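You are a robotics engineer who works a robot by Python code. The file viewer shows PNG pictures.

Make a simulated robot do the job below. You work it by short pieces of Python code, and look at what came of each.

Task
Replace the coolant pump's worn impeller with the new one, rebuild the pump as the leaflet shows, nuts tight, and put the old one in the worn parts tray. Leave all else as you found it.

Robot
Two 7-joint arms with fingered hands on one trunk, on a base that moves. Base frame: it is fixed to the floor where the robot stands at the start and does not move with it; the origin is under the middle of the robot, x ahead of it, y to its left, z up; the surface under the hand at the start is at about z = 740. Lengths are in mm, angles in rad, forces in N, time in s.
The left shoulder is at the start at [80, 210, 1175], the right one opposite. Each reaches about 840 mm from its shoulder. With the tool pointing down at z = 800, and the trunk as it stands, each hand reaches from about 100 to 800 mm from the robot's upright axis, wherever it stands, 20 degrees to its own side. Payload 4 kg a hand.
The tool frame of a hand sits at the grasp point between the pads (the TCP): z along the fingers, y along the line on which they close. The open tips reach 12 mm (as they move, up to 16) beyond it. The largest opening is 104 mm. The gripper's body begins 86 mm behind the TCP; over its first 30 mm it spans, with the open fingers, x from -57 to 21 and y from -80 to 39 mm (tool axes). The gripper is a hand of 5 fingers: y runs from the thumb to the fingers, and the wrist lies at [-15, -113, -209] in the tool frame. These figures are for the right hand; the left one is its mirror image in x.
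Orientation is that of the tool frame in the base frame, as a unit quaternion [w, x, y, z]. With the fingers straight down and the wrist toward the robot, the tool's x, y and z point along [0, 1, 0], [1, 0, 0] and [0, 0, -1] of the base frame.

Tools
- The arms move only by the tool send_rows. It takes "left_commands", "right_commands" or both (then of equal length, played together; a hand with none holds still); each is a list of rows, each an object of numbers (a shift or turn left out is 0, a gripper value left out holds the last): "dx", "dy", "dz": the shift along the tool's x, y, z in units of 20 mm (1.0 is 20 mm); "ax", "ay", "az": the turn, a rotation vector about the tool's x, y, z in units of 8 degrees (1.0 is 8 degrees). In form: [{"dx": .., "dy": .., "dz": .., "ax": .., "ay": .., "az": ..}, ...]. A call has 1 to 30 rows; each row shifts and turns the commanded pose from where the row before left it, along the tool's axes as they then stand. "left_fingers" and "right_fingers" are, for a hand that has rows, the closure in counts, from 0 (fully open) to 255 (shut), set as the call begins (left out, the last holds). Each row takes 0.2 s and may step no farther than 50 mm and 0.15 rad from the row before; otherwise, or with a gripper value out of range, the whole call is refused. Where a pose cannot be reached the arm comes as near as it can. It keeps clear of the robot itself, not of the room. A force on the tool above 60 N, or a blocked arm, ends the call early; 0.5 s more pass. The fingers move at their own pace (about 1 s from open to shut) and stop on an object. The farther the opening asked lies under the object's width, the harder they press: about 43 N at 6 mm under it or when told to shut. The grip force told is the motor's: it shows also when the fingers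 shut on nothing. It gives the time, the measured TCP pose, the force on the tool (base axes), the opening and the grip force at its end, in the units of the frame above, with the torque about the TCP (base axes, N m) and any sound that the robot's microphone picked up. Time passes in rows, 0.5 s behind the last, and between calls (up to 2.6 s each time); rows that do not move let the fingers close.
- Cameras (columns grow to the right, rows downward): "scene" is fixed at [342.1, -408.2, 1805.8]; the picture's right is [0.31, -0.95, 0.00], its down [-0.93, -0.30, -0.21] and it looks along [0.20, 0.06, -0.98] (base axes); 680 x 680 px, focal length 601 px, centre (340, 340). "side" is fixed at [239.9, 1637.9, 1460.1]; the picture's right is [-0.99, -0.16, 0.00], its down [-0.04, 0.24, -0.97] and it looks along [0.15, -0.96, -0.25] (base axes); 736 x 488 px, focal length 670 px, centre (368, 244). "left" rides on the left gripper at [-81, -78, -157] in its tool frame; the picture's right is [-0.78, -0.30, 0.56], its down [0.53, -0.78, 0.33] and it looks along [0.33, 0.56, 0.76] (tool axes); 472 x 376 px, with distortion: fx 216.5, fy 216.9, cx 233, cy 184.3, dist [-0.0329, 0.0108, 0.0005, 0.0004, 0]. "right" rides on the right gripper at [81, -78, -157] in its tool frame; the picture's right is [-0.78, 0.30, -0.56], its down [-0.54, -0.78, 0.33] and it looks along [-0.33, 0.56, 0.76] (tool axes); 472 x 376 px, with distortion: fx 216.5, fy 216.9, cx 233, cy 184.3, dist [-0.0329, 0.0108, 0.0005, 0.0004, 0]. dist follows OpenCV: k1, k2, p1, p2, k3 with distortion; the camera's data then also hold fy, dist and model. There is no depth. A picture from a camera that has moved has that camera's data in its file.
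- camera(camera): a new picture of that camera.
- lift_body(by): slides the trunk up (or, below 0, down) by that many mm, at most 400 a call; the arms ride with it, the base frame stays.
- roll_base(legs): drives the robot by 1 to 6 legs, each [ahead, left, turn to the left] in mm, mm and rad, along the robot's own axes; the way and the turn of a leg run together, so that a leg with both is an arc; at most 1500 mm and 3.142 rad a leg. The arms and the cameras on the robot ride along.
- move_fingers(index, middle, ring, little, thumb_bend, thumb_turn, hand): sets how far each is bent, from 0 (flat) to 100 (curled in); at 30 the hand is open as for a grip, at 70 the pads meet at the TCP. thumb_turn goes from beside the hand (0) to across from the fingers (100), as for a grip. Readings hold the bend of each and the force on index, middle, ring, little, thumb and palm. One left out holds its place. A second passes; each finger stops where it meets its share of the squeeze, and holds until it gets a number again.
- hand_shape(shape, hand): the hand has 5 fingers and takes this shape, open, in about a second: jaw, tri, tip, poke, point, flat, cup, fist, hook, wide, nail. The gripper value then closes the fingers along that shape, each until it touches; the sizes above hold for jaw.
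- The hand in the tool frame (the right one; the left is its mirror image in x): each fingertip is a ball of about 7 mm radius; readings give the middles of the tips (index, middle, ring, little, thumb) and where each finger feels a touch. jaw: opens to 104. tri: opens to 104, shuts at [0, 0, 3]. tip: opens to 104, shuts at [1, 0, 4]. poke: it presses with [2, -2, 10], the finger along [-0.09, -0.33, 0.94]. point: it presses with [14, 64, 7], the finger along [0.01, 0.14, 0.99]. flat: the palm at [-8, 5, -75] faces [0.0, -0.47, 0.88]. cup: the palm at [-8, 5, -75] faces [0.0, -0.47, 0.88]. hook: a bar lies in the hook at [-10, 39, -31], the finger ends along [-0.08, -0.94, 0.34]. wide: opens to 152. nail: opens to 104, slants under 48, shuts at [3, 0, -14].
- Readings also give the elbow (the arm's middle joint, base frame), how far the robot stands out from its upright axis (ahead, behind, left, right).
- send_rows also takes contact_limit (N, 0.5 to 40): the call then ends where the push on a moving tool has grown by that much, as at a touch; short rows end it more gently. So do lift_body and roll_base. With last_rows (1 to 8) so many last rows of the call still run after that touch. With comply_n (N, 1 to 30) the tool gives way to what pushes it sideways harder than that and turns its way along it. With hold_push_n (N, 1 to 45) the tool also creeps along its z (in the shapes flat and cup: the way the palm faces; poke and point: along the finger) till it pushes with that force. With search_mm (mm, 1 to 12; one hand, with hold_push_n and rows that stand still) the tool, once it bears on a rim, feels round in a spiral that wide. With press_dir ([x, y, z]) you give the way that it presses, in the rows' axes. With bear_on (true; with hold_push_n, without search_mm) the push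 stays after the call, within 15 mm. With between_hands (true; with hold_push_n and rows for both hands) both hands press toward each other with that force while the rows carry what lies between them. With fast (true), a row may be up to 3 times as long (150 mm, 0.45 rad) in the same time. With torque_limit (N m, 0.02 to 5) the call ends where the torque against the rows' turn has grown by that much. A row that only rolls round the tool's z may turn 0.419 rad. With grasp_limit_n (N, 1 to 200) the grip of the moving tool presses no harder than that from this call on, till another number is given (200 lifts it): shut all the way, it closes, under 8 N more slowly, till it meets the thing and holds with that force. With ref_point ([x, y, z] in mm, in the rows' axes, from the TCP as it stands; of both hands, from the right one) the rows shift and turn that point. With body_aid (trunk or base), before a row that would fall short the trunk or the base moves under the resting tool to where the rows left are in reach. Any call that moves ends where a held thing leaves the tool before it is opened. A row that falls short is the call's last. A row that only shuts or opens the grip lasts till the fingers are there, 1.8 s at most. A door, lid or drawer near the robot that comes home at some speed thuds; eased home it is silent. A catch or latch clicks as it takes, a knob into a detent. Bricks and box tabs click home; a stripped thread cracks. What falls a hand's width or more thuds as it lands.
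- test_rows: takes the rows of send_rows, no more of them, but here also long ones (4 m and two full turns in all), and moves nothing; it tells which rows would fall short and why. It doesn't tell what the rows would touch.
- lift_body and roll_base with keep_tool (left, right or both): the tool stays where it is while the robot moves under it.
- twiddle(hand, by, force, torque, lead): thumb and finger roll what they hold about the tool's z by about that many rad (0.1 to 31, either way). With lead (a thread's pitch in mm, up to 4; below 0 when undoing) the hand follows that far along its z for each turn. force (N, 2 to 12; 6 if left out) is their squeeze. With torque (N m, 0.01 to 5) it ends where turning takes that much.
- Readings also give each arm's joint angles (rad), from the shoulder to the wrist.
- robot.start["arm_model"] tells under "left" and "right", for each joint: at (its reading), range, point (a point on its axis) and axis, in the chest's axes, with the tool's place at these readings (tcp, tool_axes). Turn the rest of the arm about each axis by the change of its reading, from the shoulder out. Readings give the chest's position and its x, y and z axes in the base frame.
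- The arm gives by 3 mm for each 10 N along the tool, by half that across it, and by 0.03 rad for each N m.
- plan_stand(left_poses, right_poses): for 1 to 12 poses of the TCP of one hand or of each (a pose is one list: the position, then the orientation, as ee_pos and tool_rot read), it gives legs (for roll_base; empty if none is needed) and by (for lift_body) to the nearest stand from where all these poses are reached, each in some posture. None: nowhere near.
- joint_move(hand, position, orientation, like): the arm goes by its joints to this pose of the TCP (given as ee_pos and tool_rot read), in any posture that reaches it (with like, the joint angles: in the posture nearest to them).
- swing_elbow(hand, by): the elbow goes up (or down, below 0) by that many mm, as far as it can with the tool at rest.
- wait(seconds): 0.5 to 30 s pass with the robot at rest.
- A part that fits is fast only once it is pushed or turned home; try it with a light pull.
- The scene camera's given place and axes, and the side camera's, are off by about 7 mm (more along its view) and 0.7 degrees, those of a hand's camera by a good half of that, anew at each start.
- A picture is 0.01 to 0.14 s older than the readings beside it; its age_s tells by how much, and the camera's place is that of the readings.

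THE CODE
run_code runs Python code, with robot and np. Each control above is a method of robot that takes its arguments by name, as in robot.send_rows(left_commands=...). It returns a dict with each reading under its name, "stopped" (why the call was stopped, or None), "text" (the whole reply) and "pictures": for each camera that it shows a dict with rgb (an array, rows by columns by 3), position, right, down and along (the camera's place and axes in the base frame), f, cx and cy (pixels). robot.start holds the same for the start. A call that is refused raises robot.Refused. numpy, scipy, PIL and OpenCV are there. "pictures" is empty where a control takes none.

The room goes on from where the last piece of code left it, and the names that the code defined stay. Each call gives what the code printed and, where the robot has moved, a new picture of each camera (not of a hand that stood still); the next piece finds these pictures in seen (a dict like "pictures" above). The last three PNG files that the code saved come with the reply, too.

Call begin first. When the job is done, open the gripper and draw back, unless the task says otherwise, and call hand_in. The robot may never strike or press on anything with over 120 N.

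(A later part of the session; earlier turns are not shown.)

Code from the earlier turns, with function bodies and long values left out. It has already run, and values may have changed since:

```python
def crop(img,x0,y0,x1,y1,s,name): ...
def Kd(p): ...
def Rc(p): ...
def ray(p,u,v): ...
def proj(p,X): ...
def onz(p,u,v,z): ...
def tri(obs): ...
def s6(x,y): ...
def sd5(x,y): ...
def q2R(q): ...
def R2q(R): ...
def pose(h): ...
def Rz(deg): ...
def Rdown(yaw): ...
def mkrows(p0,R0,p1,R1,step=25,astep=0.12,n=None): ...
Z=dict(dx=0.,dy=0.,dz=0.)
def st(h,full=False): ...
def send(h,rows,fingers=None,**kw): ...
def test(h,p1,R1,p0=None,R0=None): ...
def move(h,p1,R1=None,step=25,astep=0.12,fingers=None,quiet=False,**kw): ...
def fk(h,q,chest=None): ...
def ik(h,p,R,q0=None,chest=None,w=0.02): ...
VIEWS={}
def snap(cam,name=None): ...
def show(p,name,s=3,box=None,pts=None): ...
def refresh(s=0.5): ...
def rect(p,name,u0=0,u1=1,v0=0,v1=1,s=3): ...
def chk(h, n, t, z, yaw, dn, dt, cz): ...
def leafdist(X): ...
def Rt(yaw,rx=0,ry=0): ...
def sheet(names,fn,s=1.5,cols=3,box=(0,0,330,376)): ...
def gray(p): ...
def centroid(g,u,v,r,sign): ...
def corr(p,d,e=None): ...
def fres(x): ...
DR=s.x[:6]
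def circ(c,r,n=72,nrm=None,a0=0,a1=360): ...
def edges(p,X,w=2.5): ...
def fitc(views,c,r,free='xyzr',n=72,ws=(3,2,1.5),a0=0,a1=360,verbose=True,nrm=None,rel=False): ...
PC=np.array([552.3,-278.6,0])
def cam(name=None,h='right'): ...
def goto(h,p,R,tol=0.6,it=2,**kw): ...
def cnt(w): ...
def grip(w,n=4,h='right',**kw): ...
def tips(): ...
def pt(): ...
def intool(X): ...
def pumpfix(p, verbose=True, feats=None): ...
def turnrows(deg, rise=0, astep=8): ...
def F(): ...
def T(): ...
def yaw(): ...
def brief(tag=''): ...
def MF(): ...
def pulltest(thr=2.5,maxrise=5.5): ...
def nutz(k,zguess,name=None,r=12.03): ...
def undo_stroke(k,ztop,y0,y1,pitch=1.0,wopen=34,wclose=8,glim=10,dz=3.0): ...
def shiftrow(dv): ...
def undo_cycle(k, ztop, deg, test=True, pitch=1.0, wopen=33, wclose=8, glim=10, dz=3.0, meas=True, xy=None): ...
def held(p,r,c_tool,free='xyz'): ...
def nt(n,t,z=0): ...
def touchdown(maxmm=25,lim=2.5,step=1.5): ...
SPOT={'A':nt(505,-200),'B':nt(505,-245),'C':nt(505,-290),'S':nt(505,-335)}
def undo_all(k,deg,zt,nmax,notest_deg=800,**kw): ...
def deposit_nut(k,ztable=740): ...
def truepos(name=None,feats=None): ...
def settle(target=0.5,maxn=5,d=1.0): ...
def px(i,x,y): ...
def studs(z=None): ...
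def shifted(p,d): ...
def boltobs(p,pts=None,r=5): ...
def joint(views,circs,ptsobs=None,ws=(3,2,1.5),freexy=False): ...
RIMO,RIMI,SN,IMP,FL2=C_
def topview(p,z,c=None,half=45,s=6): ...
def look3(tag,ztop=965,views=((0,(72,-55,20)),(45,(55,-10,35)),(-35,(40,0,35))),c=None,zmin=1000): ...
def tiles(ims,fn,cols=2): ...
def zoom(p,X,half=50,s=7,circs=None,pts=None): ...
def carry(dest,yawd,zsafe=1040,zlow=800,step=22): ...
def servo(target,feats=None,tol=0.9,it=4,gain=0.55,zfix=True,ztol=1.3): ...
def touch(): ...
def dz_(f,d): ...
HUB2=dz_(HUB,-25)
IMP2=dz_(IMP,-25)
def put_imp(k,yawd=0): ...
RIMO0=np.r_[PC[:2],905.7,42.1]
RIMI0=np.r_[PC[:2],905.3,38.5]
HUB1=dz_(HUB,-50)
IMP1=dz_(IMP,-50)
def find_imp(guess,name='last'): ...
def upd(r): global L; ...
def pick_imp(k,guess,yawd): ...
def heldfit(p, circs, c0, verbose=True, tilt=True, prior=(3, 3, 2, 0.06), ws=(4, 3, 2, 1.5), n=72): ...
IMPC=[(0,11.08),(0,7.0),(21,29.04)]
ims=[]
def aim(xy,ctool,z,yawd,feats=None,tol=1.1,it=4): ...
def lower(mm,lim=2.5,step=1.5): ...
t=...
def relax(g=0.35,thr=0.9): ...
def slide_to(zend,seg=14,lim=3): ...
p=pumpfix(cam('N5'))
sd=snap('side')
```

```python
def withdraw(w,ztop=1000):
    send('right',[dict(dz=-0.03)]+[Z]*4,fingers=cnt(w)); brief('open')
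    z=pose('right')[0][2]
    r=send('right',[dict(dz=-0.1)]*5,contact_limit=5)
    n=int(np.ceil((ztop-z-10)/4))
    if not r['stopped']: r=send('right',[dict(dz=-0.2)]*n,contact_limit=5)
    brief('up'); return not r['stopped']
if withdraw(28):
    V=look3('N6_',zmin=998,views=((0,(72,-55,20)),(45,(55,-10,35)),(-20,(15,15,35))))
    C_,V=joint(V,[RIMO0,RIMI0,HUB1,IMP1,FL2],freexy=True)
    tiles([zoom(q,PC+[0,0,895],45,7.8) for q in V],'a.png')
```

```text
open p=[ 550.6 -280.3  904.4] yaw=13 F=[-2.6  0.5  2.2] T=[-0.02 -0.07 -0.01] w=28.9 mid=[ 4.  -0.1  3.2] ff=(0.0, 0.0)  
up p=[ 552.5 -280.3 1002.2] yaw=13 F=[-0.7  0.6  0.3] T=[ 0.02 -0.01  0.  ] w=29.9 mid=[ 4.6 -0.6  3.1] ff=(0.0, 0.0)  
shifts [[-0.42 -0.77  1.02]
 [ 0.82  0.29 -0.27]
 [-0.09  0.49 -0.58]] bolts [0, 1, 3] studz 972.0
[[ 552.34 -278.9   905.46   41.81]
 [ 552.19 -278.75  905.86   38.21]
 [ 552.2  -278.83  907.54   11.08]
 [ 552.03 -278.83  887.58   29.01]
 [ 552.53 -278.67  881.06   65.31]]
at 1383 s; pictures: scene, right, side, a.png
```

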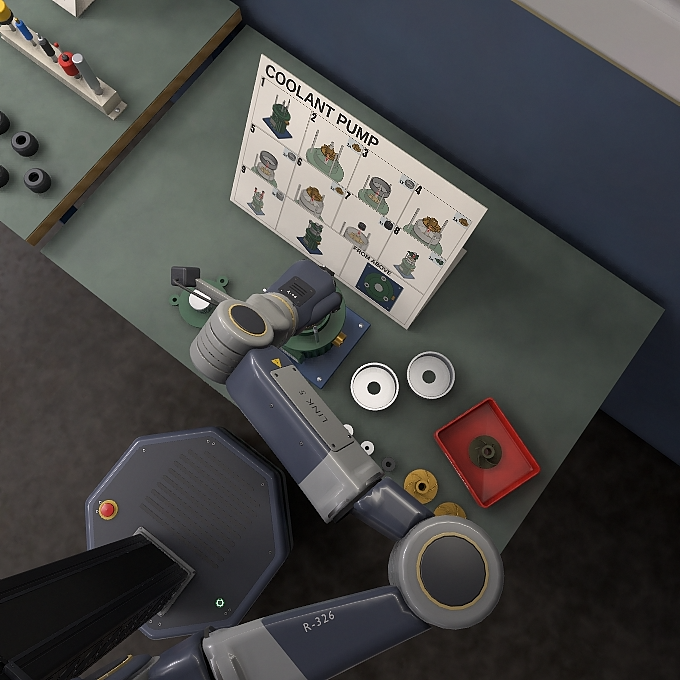

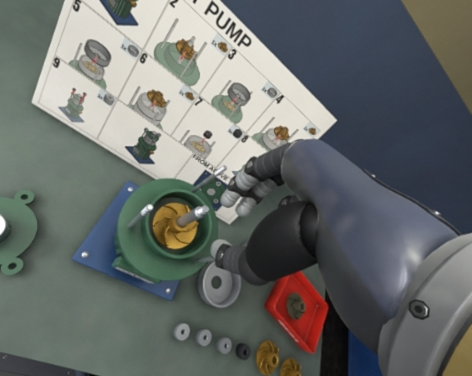

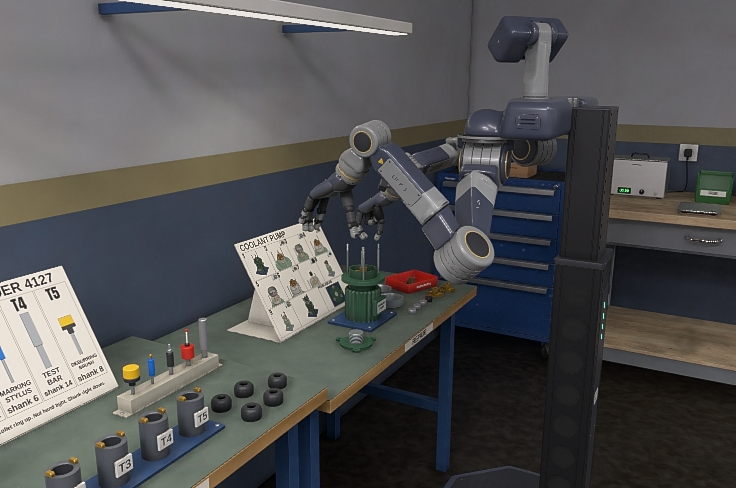

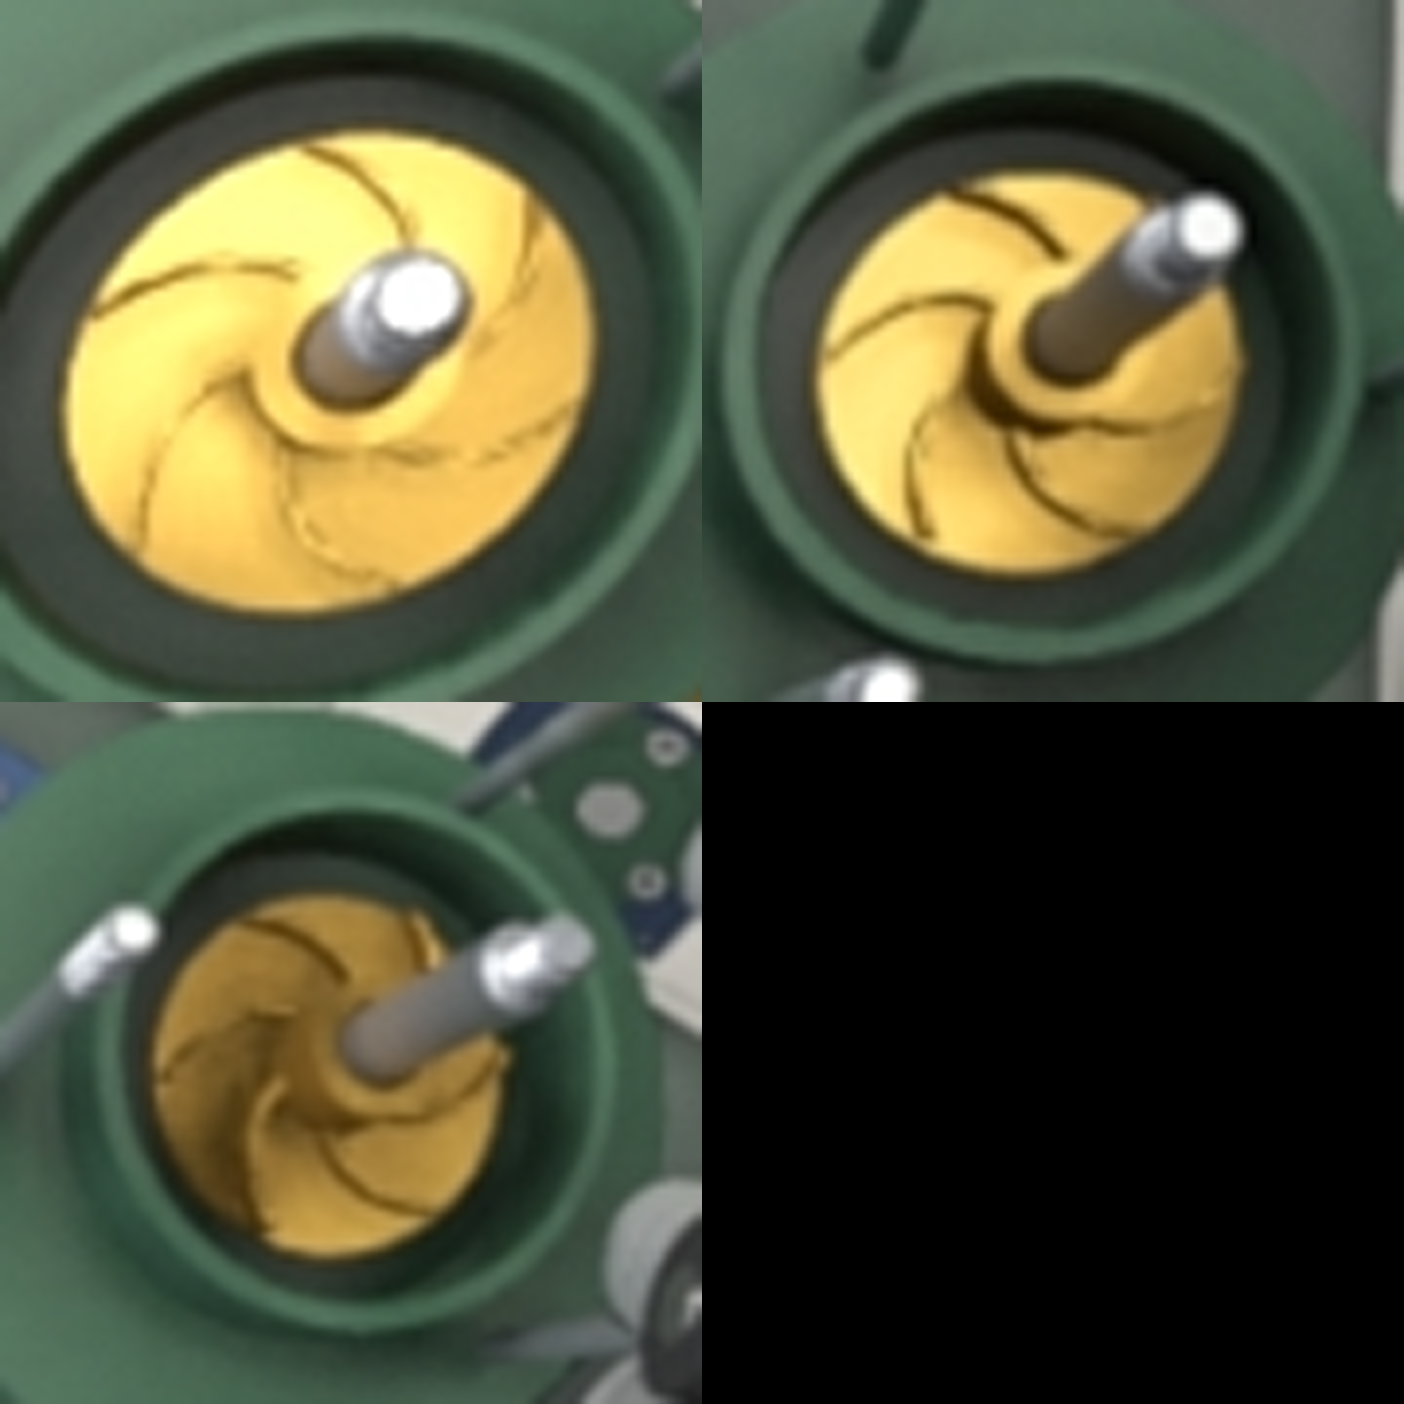

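```python
CHC=[(0,42.1),(0.5,38.5),(24.7,12.16)]
def pick_ch(k,yawd=0):
    g=SPOT[k]
    p0=pose('right')[0]
    if p0[2]<1015: move('right',np.r_[p0[:2],1020],quiet=True)
    move('right',np.r_[g[:2],1020],Rdown(yawd),quiet=True,fingers=0)
    r=move('right',np.r_[g[:2],830],Rdown(yawd),quiet=True,step=20)
    r=move('right',np.r_[g[:2],800],Rdown(yawd),step=6,contact_limit=3,quiet=True); refresh(); brief()
    p=cam(k+'p0'); x=fitc([p],np.r_[g[:2],768.2],42.17,'xy',ws=(4,3,2,1.5)); x2=fitc([p],np.r_[x[:2],743.5],12.16,'xy',ws=(2,1.5))
    tiles([zoom(p,x[:3],70,5,circs=[x,x2])],'a.png',1)
    if np.linalg.norm(x[:2]-x2[:2])>1.5 or np.linalg.norm(x[:2]-g[:2])>6: print('doubtful'); return False
    c=(x[:2]+x2[:2])/2
    r=move('right',np.r_[c,761.5],Rdown(yawd),step=3,contact_limit=2.5,quiet=True); refresh(); brief('at wall')
    if r['stopped']: return False
    p=cam(k+'p1'); x=fitc([p],np.r_[c,768.2],42.17,'xy'); print('rim in tool',intool(x[:3]))
    e=np.r_[x[:2],761.5]-pose('right')[0]
    if np.linalg.norm(e)>1.5: send('right',[shiftrow(e*0.7),Z,Z]); brief('corr')
    send('right',[Z]*7,fingers=cnt(66),grasp_limit_n=15); brief('grip'); touch()
    send('right',[dict(dz=-0.15)]*4+[dict(dz=-0.4)]*5+[Z]*3); brief('up'); touch()
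    p2=cam(k+'p2'); c,ax,pts=heldfit(p2,CHC,(0,0.5,-6.7),prior=(2,2,0.7,0.03))
    tiles([zoom(p,x[:3],70,5,circs=[x]),zoom(p2,pose('right')[0]-[0,0,0],70,5,pts=pts)],'a.png',2)
    return True
pick_ch('CH1')
```

```text
p=[ 486.2 -424.6  798.7] yaw=0 F=[ 0.2 -0.7 -0.4] T=[ 0.01  0.02 -0.02] w=98.2 mid=[ 4.  -1.3  2.6] ff=(0.1, 0.0)  
fit [ 486.41 -422.91  768.2    42.17] med 0.07 n 55
fit [ 486.41 -422.85  743.5    12.16] med 0.12 n 72
at wall p=[ 485.8 -423.6  762.3] yaw=-0 F=[-0.4  0.   0. ] T=[0.03 0.   0.02] w=98.2 mid=[ 4.  -1.3  2.6] ff=(0.0, 0.0)  
fit [ 485.68 -422.93  768.2    42.17] med 0.08 n 39
rim in tool [ 0.68 -0.14 -5.9 ]
grip p=[ 485.8 -423.7  761.8] yaw=-0 F=[-0.2  0.3  0.1] T=[-0.02 -0.02  0.02] w=79.6 mid=[4.  0.4 3.6] ff=(5.5, 11.9)  
['right_touch: [[7.8, 41.7, 4.2], [-7.4, 41.8, 3.5], -, -, [0.1, -40.0, 3.0]]']
up p=[ 486.3 -424.3  814. ] yaw=-0 F=[-0.3 -0.6 -3.9] T=[-0.03 -0.02 -0.04] w=79.6 mid=[4.  0.4 3.6] ff=(5.5, 12.1)  
['right_touch: [[8.1, 42.4, 4.1], [-6.7, 40.4, 4.8], -, -, [0.4, -40.0, 2.6]]']
held: c [ 1.46  1.38 -6.88] tilt deg [-0.17 -0.38] med 0.11
at 1399 s; pictures: scene, right, side, a.png
```

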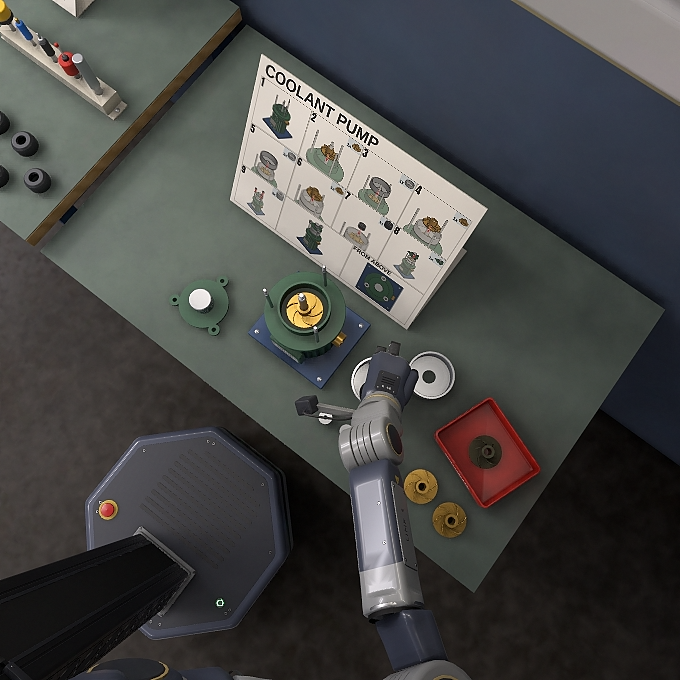

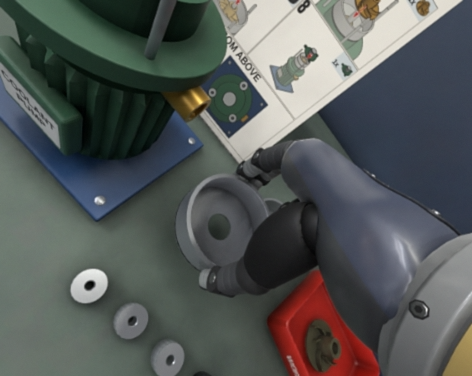

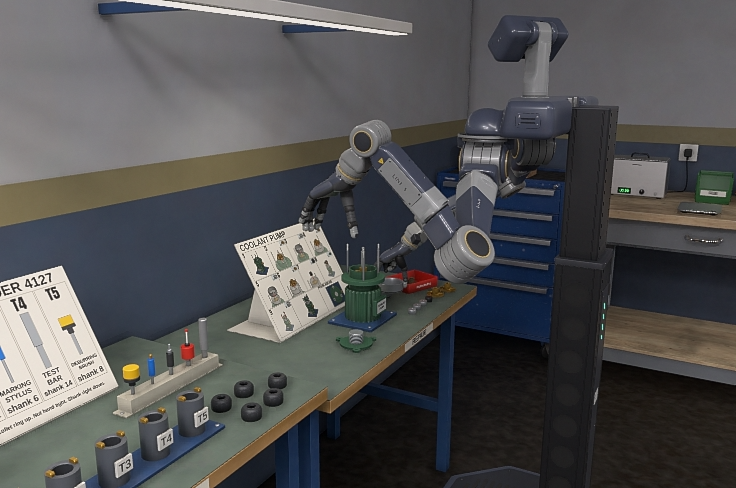

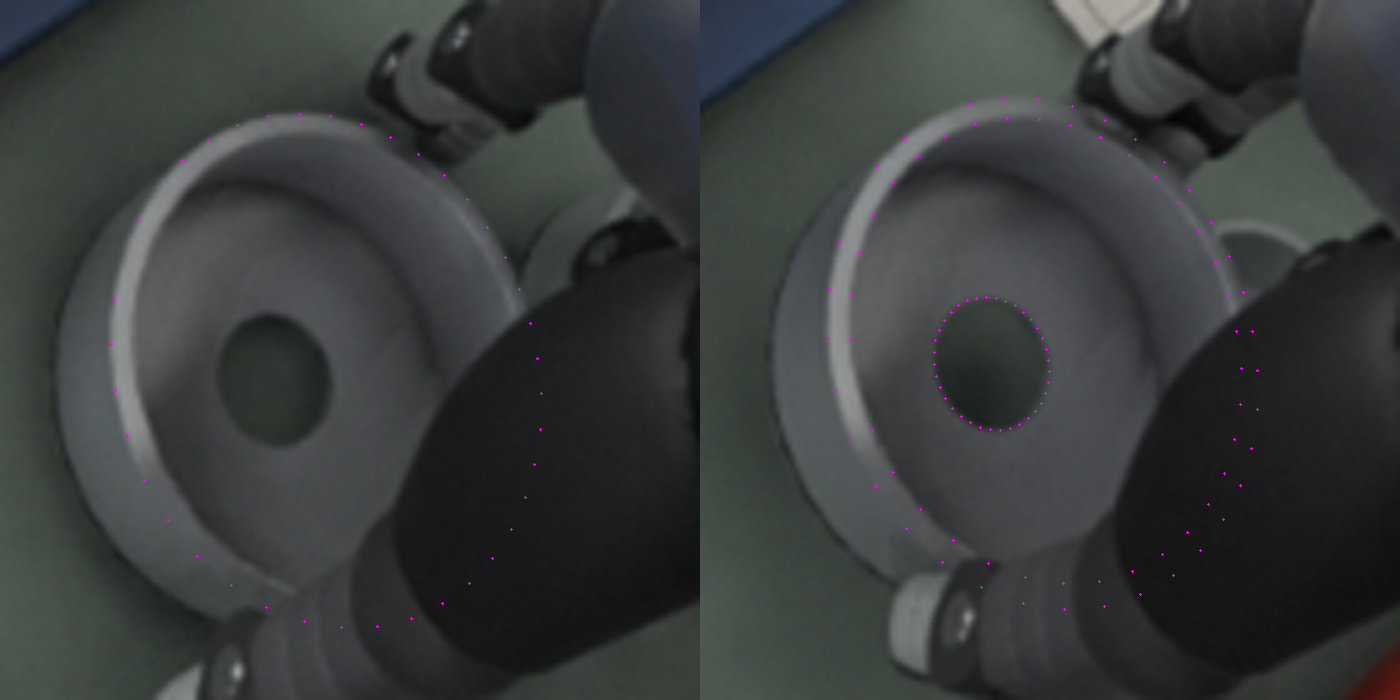

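```python
move('right',np.r_[pose('right')[0][:2],1030],quiet=True,step=20)
move('right',PC+[0,0,1030],Rdown(13),quiet=True,step=15); refresh()
p=cam('CH1q'); c,ax,pts=heldfit(p,CHC,(1.4,1.4,-6.8),prior=(2,2,0.7,0.03)); cb=(c+ax*25)[:2]; print(cb)
FEATS=[RIMO0,RIMI0,FL2]
p=aim(PC,cb,1000,13,it=2,tol=1.5)
t=lower(62,step=3)
if not t:
    FEATS=[RIMO0,FL2]
    p=aim(PC,cb,934,13,it=4,tol=0.8)
    c,ax,pts=heldfit(p,CHC,(1.4,1.4,-6.8),prior=(2,2,0.7,0.03))
    tiles([zoom(p,PC+[0,0,925],85,6,pts=pts,circs=FEATS)],'a.png',1)
```

```text
held: c [ 1.23  1.29 -6.38] tilt deg [-0.22 -1.11] med 0.18
[0.75 1.39]
  aim err cam [ 0.51  1.62 -2.12] reading [-0.48  0.96 -1.7 ]
lower free p=[ 551.  -281.4  939.1] yaw=13 F=[-0.1  1.2 -2.8] T=[ 0.01 -0.03  0.  ] w=80.3 mid=[3.8 0.9 3.8] ff=(5.9, 11.8)  
  aim err cam [-1.13  0.64  3.52] reading [-0.18  0.36  0.4 ]
  aim err cam [-1.29  0.6   2.88] reading [-0.28  0.46  0.3 ]
  aim err cam [ 1.14 -0.25  2.52] reading [ 1.02 -0.64  1.4 ]
  aim err cam [ 0.8  -0.54  1.1 ] reading [ 0.72 -0.74  1.1 ]
held: c [ 0.79  0.65 -6.27] tilt deg [-0.   -0.26] med 0.21
at 1417 s; pictures: scene, right, side, a.png
```

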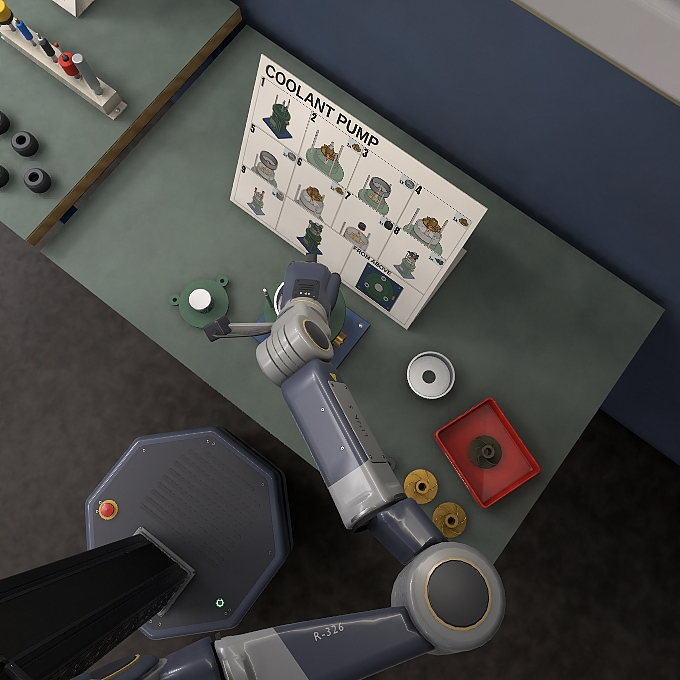

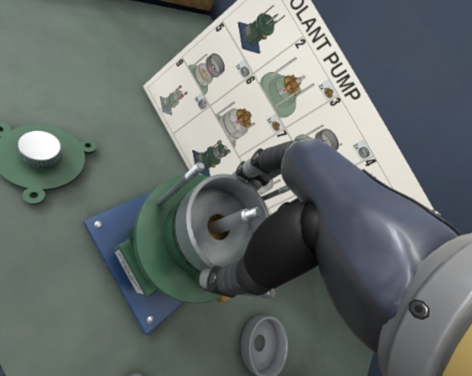

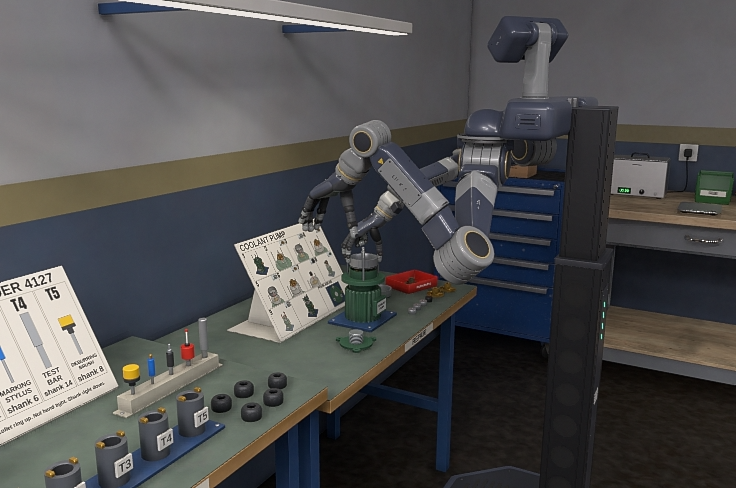

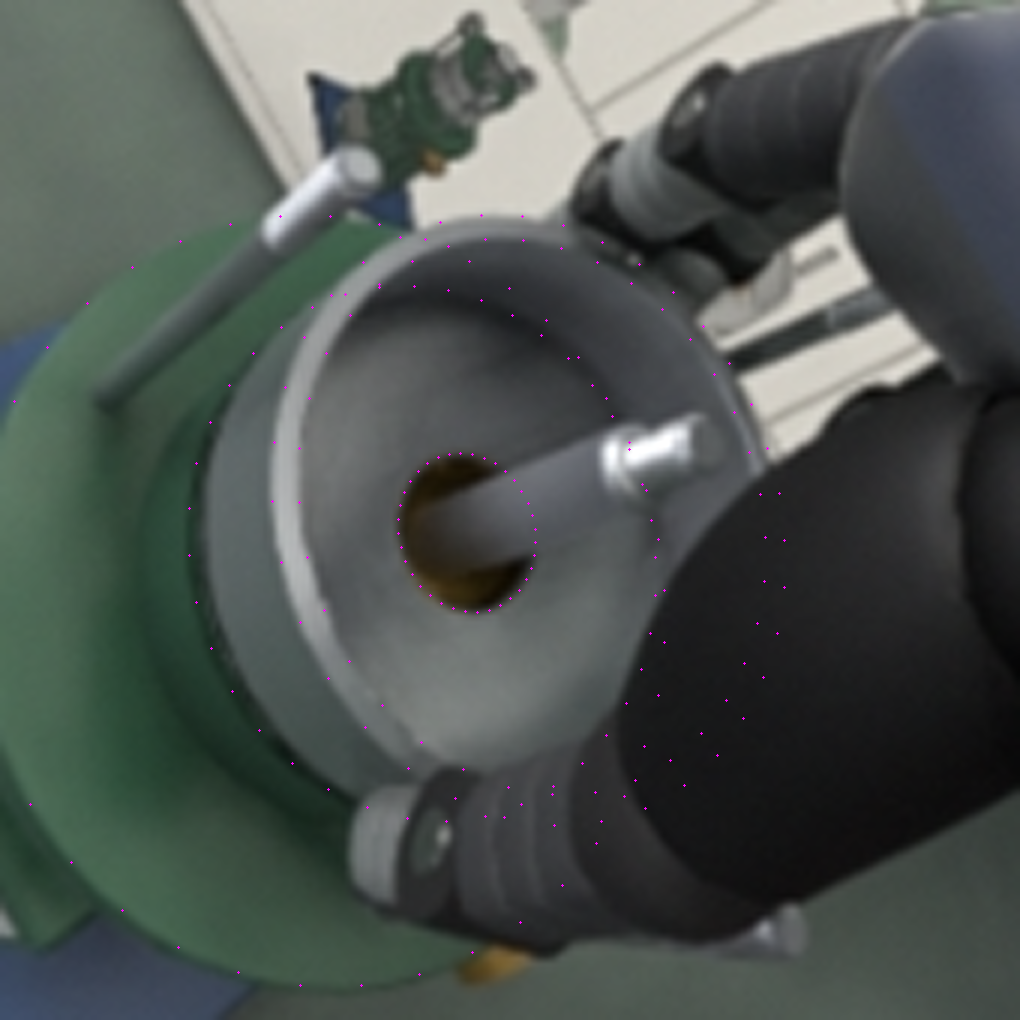

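```python
send('right',[shiftrow([0.6,-0.3,0])])
t=lower(14,lim=3,step=0.7)
settle(1.5,5,0.8)
p=pumpfix(cam('CH1s'),feats=[FL2]); c,ax,pts=heldfit(p,CHC,(0.8,1,-6.5),prior=(2,2,0.7,0.03))
a,R=pose('right'); print('rim at',a+R@c,'with cam',a+p['d']+R@c)
sd=snap('side')
tiles([zoom(p,PC+[0,0,925],75,4.8,pts=pts),zoom(corr(VIEWS['CH1g'],DR),PC+[0,0,925],75,4.8),zoom(sd,PC+[0,0,930],30,12)],'a.png',2)
```

```text
lower TOUCH p=[ 551.4 -280.2  923.8] yaw=13 F=[ 0.3 -0.1 -2.8] T=[-0.02  0.    0.  ] w=80.3 mid=[3.8 0.9 3.8] ff=(6.1, 11.9)  
settled p=[ 552.  -278.7  923.5] yaw=13 F=[0.1 0.3 3.4] T=[-0.01  0.02  0.05] w=80.5 mid=[4.  0.7 4.4] ff=(6.2, 12.1)  
camera shift [ 0.88 -0.99 -1.01]
held: c [ 1.97 -0.8  -7.79] tilt deg [ 0.32 -0.34] med 0.11
rim at [ 550.75 -276.99  931.29] with cam [ 551.63 -277.98  930.28]
at 1425 s; pictures: scene, right, side, a.png
```

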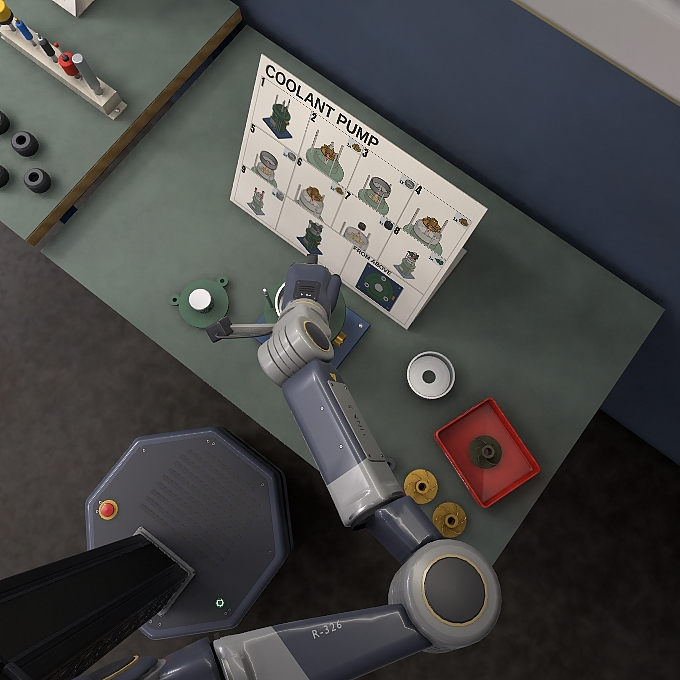

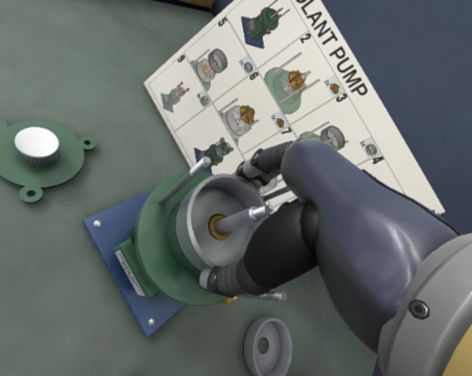

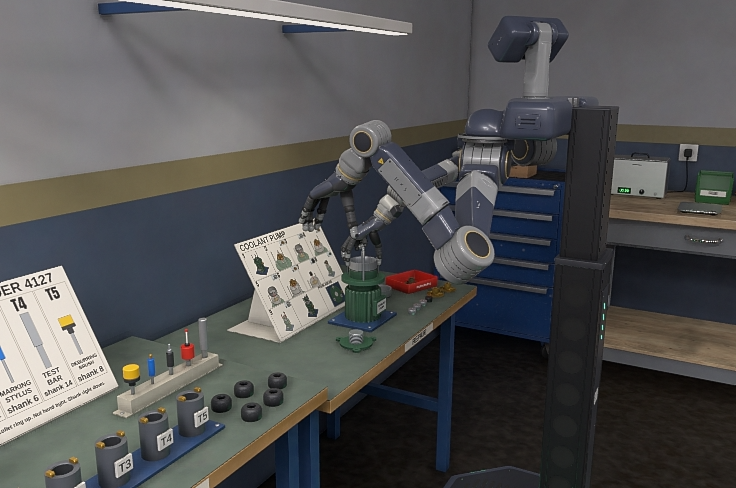

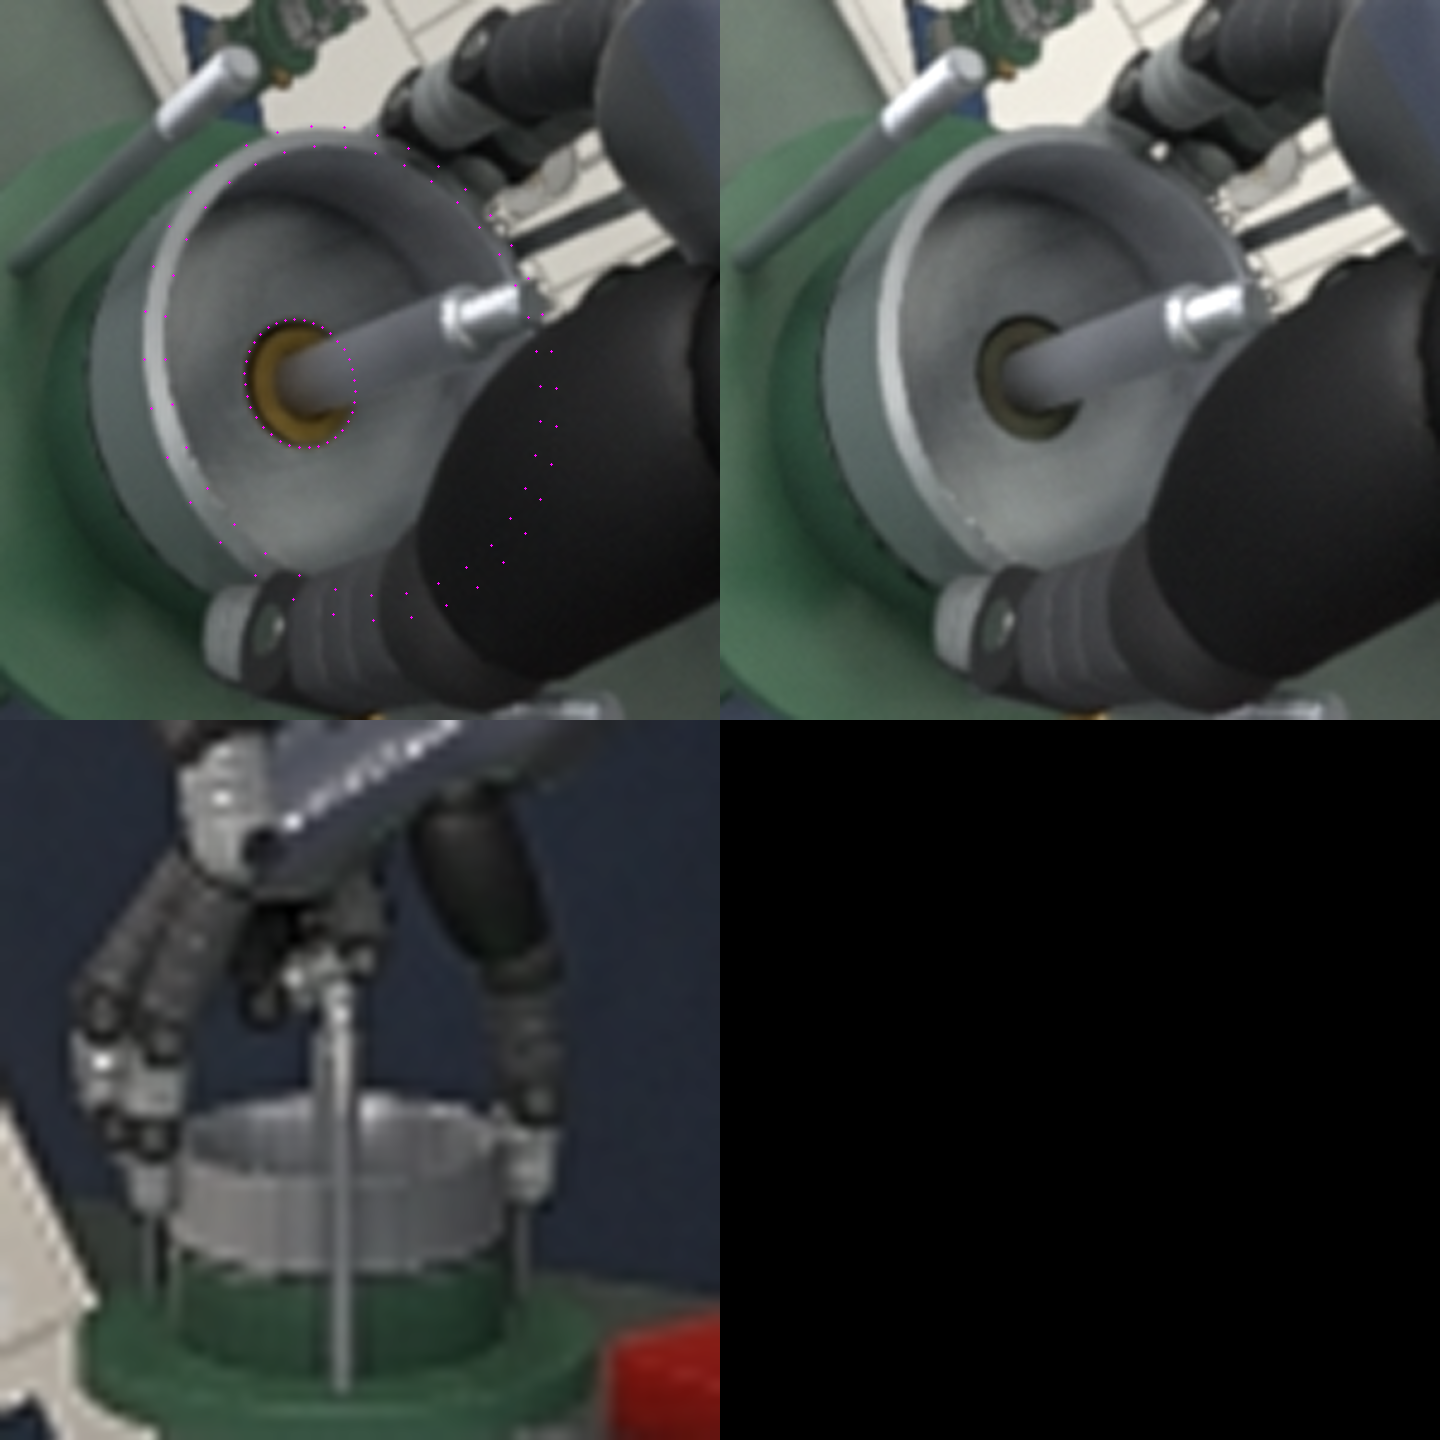

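```python
def check_rim(tag,z):
    V=look3(tag,zmin=998,views=((0,(72,-55,20)),(45,(55,-10,35)),(-20,(15,15,35))))
    C_,V=joint(V,[np.r_[PC[:2],z+0.2,42.0],np.r_[PC[:2],z-0.2,38.4],np.r_[PC[:2],z-24.7,12.16],FL2],freexy=True)
    tiles([zoom(q,PC+[0,0,z-10],58,6) for q in V],'b.png'); return C_,V
if withdraw(104):
    grip(34,6,grasp_limit_n=10)
    C_,V=check_rim('CH1v',930.6)
    move('right',np.r_[SPOT['I2'][:2],1020],Rdown(0),quiet=True)
    move('right',np.r_[SPOT['I2'][:2],860],Rdown(0),quiet=True)
    pick_imp('I2',SPOT['I2'],0)
```

```text
open p=[ 551.5 -278.6  920.4] yaw=13 F=[ 0.2 -0.6  0.5] T=[-0.03  0.    0.  ] w=100.9 mid=[ 4.4 -1.5  2.7] ff=(0.0, 0.0)  
up p=[ 549.3 -279.8 1002. ] yaw=13 F=[ 0.2  0.1 -0.4] T=[-0.03 -0.03  0.02] w=100.9 mid=[ 4.4 -1.5  2.7] ff=(0.0, 0.0)  
shifts [[-0.13 -0.36 -0.72]
 [ 0.94 -0.01 -0.01]
 [-0.75  0.46  0.91]] bolts [0, 1, 2] studz 972.0
[[ 551.64 -277.4   931.69   41.84]
 [ 551.59 -277.37  930.99   38.37]
 [ 551.77 -277.57  907.45   12.16]
 [ 552.5  -278.23  881.77   65.25]]
fit [ 309.18 -613.33  744.     29.04] med 0.1 n 67
fit [ 309.17 -613.16  765.     11.08] med 0.09 n 50
at hub p=[ 310.  -614.4  766.1] yaw=0 F=[0.3 0.2 0.5] T=[-0.03  0.01  0.02] w=34.4 mid=[ 4.2 -1.   4. ] ff=(0.1, 0.0)  
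fit [ 310.37 -615.02  744.     29.04] med 0.24 n 51
fit [ 310.76 -615.49  765.     11.08] med 0.12 n 55
hub in tool [-1.09  0.76  1.1 ]
grip p=[ 308.1 -613.2  766.4] yaw=0 F=[-0.1 -0.1  0.3] T=[-0.01  0.    0.01] w=16.5 mid=[4.6 0.8 2.8] ff=(4.2, 7.9)  
['right_touch: [[6.1, 11.4, 3.8], [-6.1, 10.2, 2.8], -, -, [0.3, -8.4, 2.1]]']
up p=[ 309.  -613.7  819.6] yaw=0 F=[-0.2 -0.8 -1.6] T=[ 0.01  0.   -0.01] w=15.1 mid=[ 4.  -0.5  3.2] ff=(6.0, 7.7)
at 1463 s; pictures: scene, right, side, b.png, a.png
```

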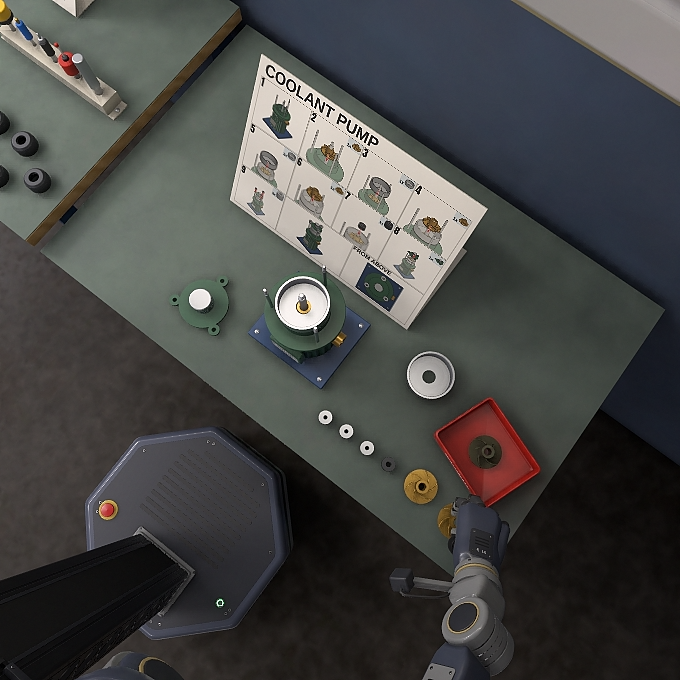

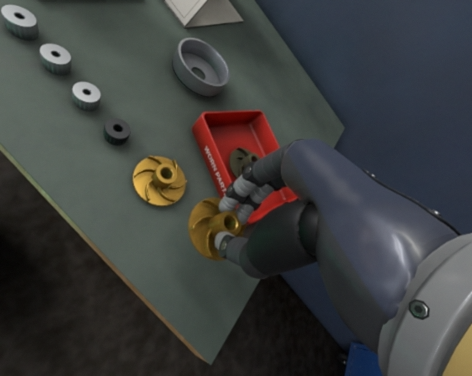

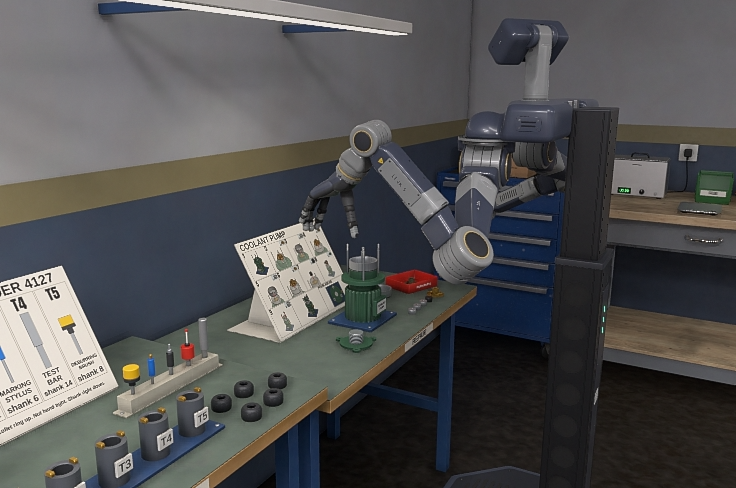

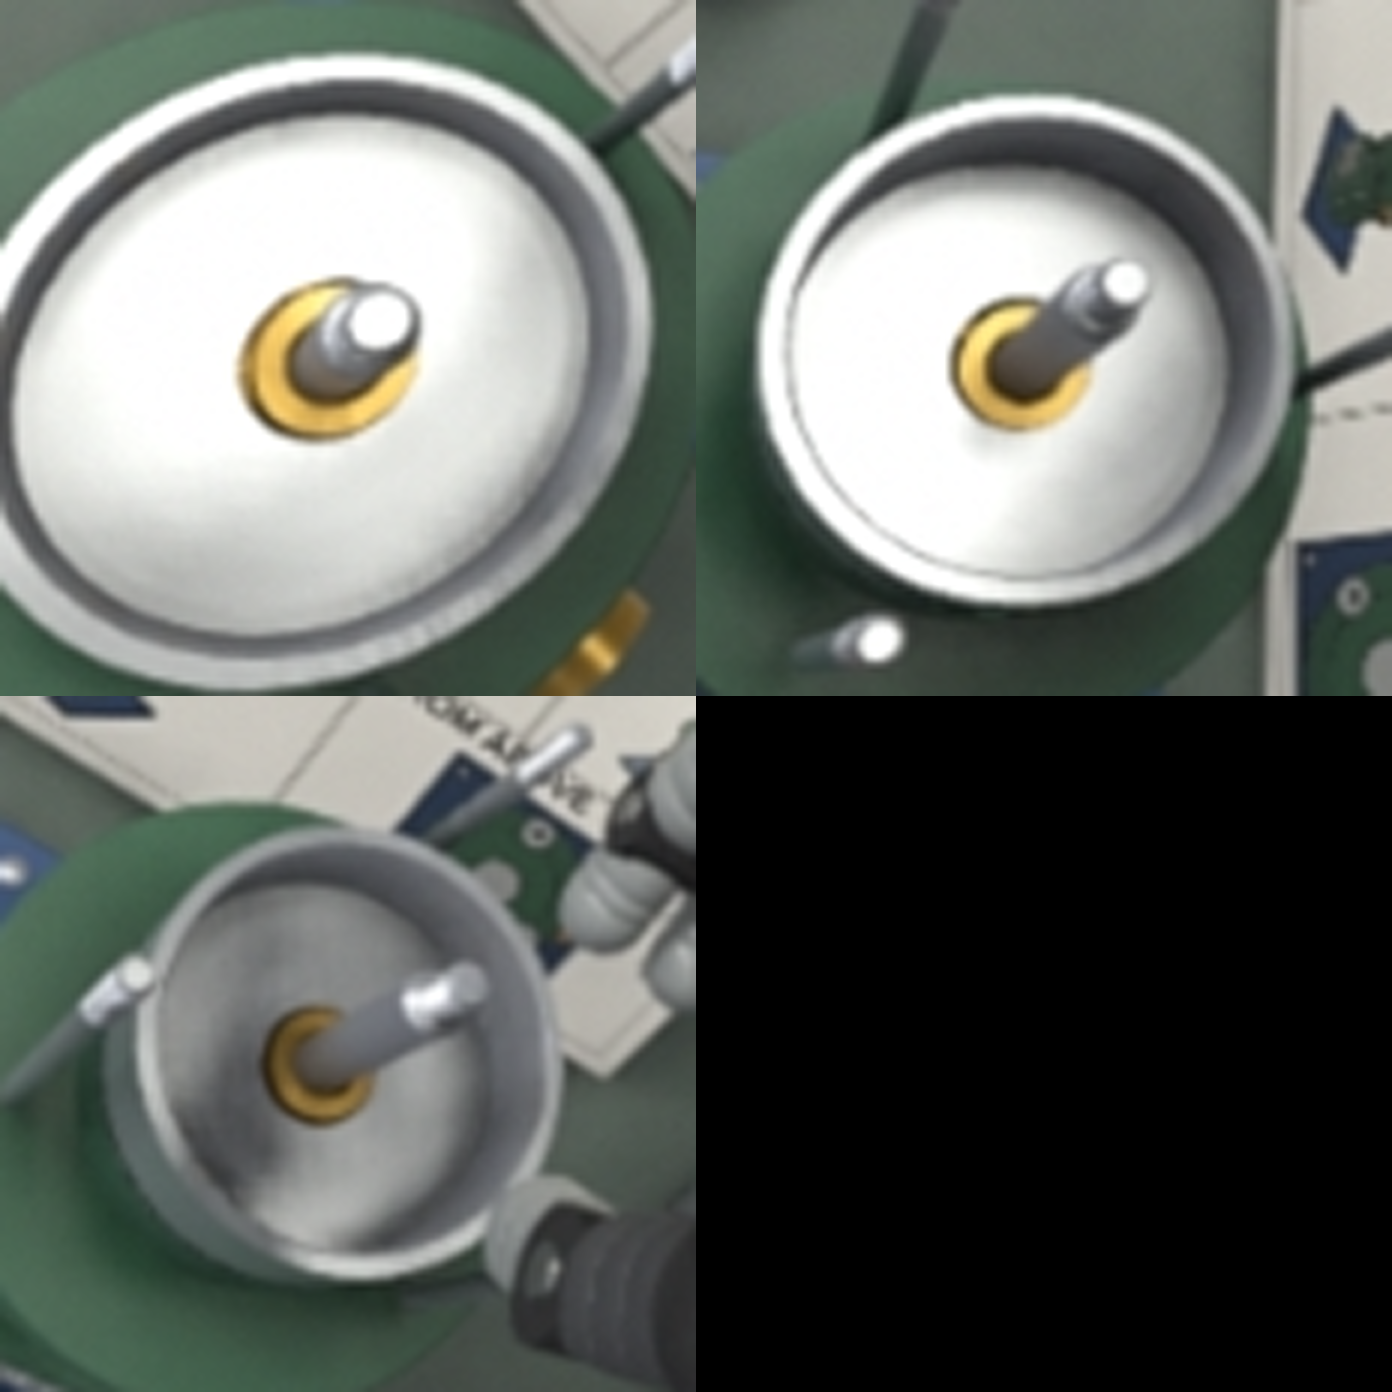

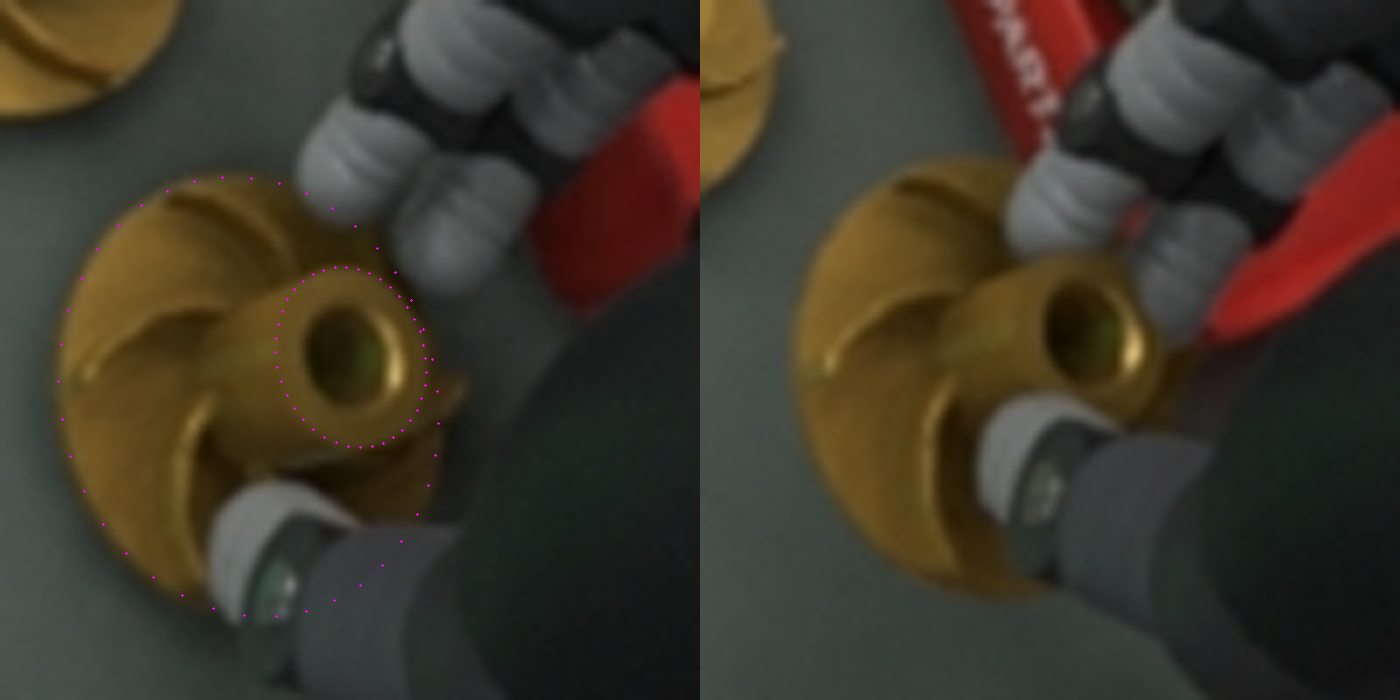

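```python
def imp_center(p):
    c,ax,pts=heldfit(p,IMPC,(0,1,0),prior=(2,2,0.5,0.02),ws=(2.5,2,1.5))
    cam0=np.array([81,-78,-157.]); k=(-0.3-cam0[2])/(c[2]-cam0[2]); c2=cam0+(c-cam0)*k
    cb=c2+ax*25*0.6; print('hub top',c2,'bottom',cb); return cb[:2]
def place_imp(k,zseat):
    move('right',np.r_[pose('right')[0][:2],1030],quiet=True,step=20)
    move('right',PC+[0,0,1030],Rdown(13),quiet=True,step=18); refresh()
    cb=imp_center(cam(k+'q'))
    p=aim(PC,cb,1001,13)
    t=lower(16)
    if not t: t=lower(14)
    if t: print('stopped high'); return False
    ok=slide_to(zseat)
    if ok: settle(1.5,4,0.8)
    return ok
RIMO1=np.r_[551.5,-277.6,930.9,42.1]; RIMI1=np.r_[551.5,-277.6,930.4,38.5]
FEATS=[RIMO1,RIMI1,FL2]
ok=place_imp('I2',932.7); print(ok)
p=pumpfix(cam('I2s')); sd=snap('side'); print(pose('right')[0]+p['d'])
tiles([zoom(p,pose('right')[0]-[0,0,5],60,6,circs=[HUB2,IMP2]),zoom(sd,PC+[0,0,950],40,9)],'a.png',2)
```

```text
held: c [ 1.3  -1.77 -3.07] tilt deg [ 2.73 -1.32] med 0.16
hub top [-0.14 -0.4  -0.3 ] bottom [-0.48 -1.11 14.68]
  aim err cam [ 3.59  0.98 -0.91] reading [ 1.88  0.52 -1.  ]
  aim err cam [-1.18  0.05  0.29] reading [-0.92 -0.28 -1.  ]
lower free p=[ 553.7 -277.6  984.5] yaw=13 F=[-0.5  0.9 -1.1] T=[-0.01  0.04  0.  ] w=15.5 mid=[ 4.6 -0.5  3.5] ff=(6.3, 7.6)  
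lower TOUCH p=[ 554.  -278.4  979.6] yaw=13 F=[-1.4 -1.3  0.5] T=[-0.04  0.02  0.01] w=14.9 mid=[ 5.1 -0.2  3.3] ff=(6.5, 8.5)  
stopped high
False
camera shift [ 0.12  0.35 -1.02]
[ 554.12 -278.05  978.58]
at 1480 s; pictures: scene, right, side, a.png
```

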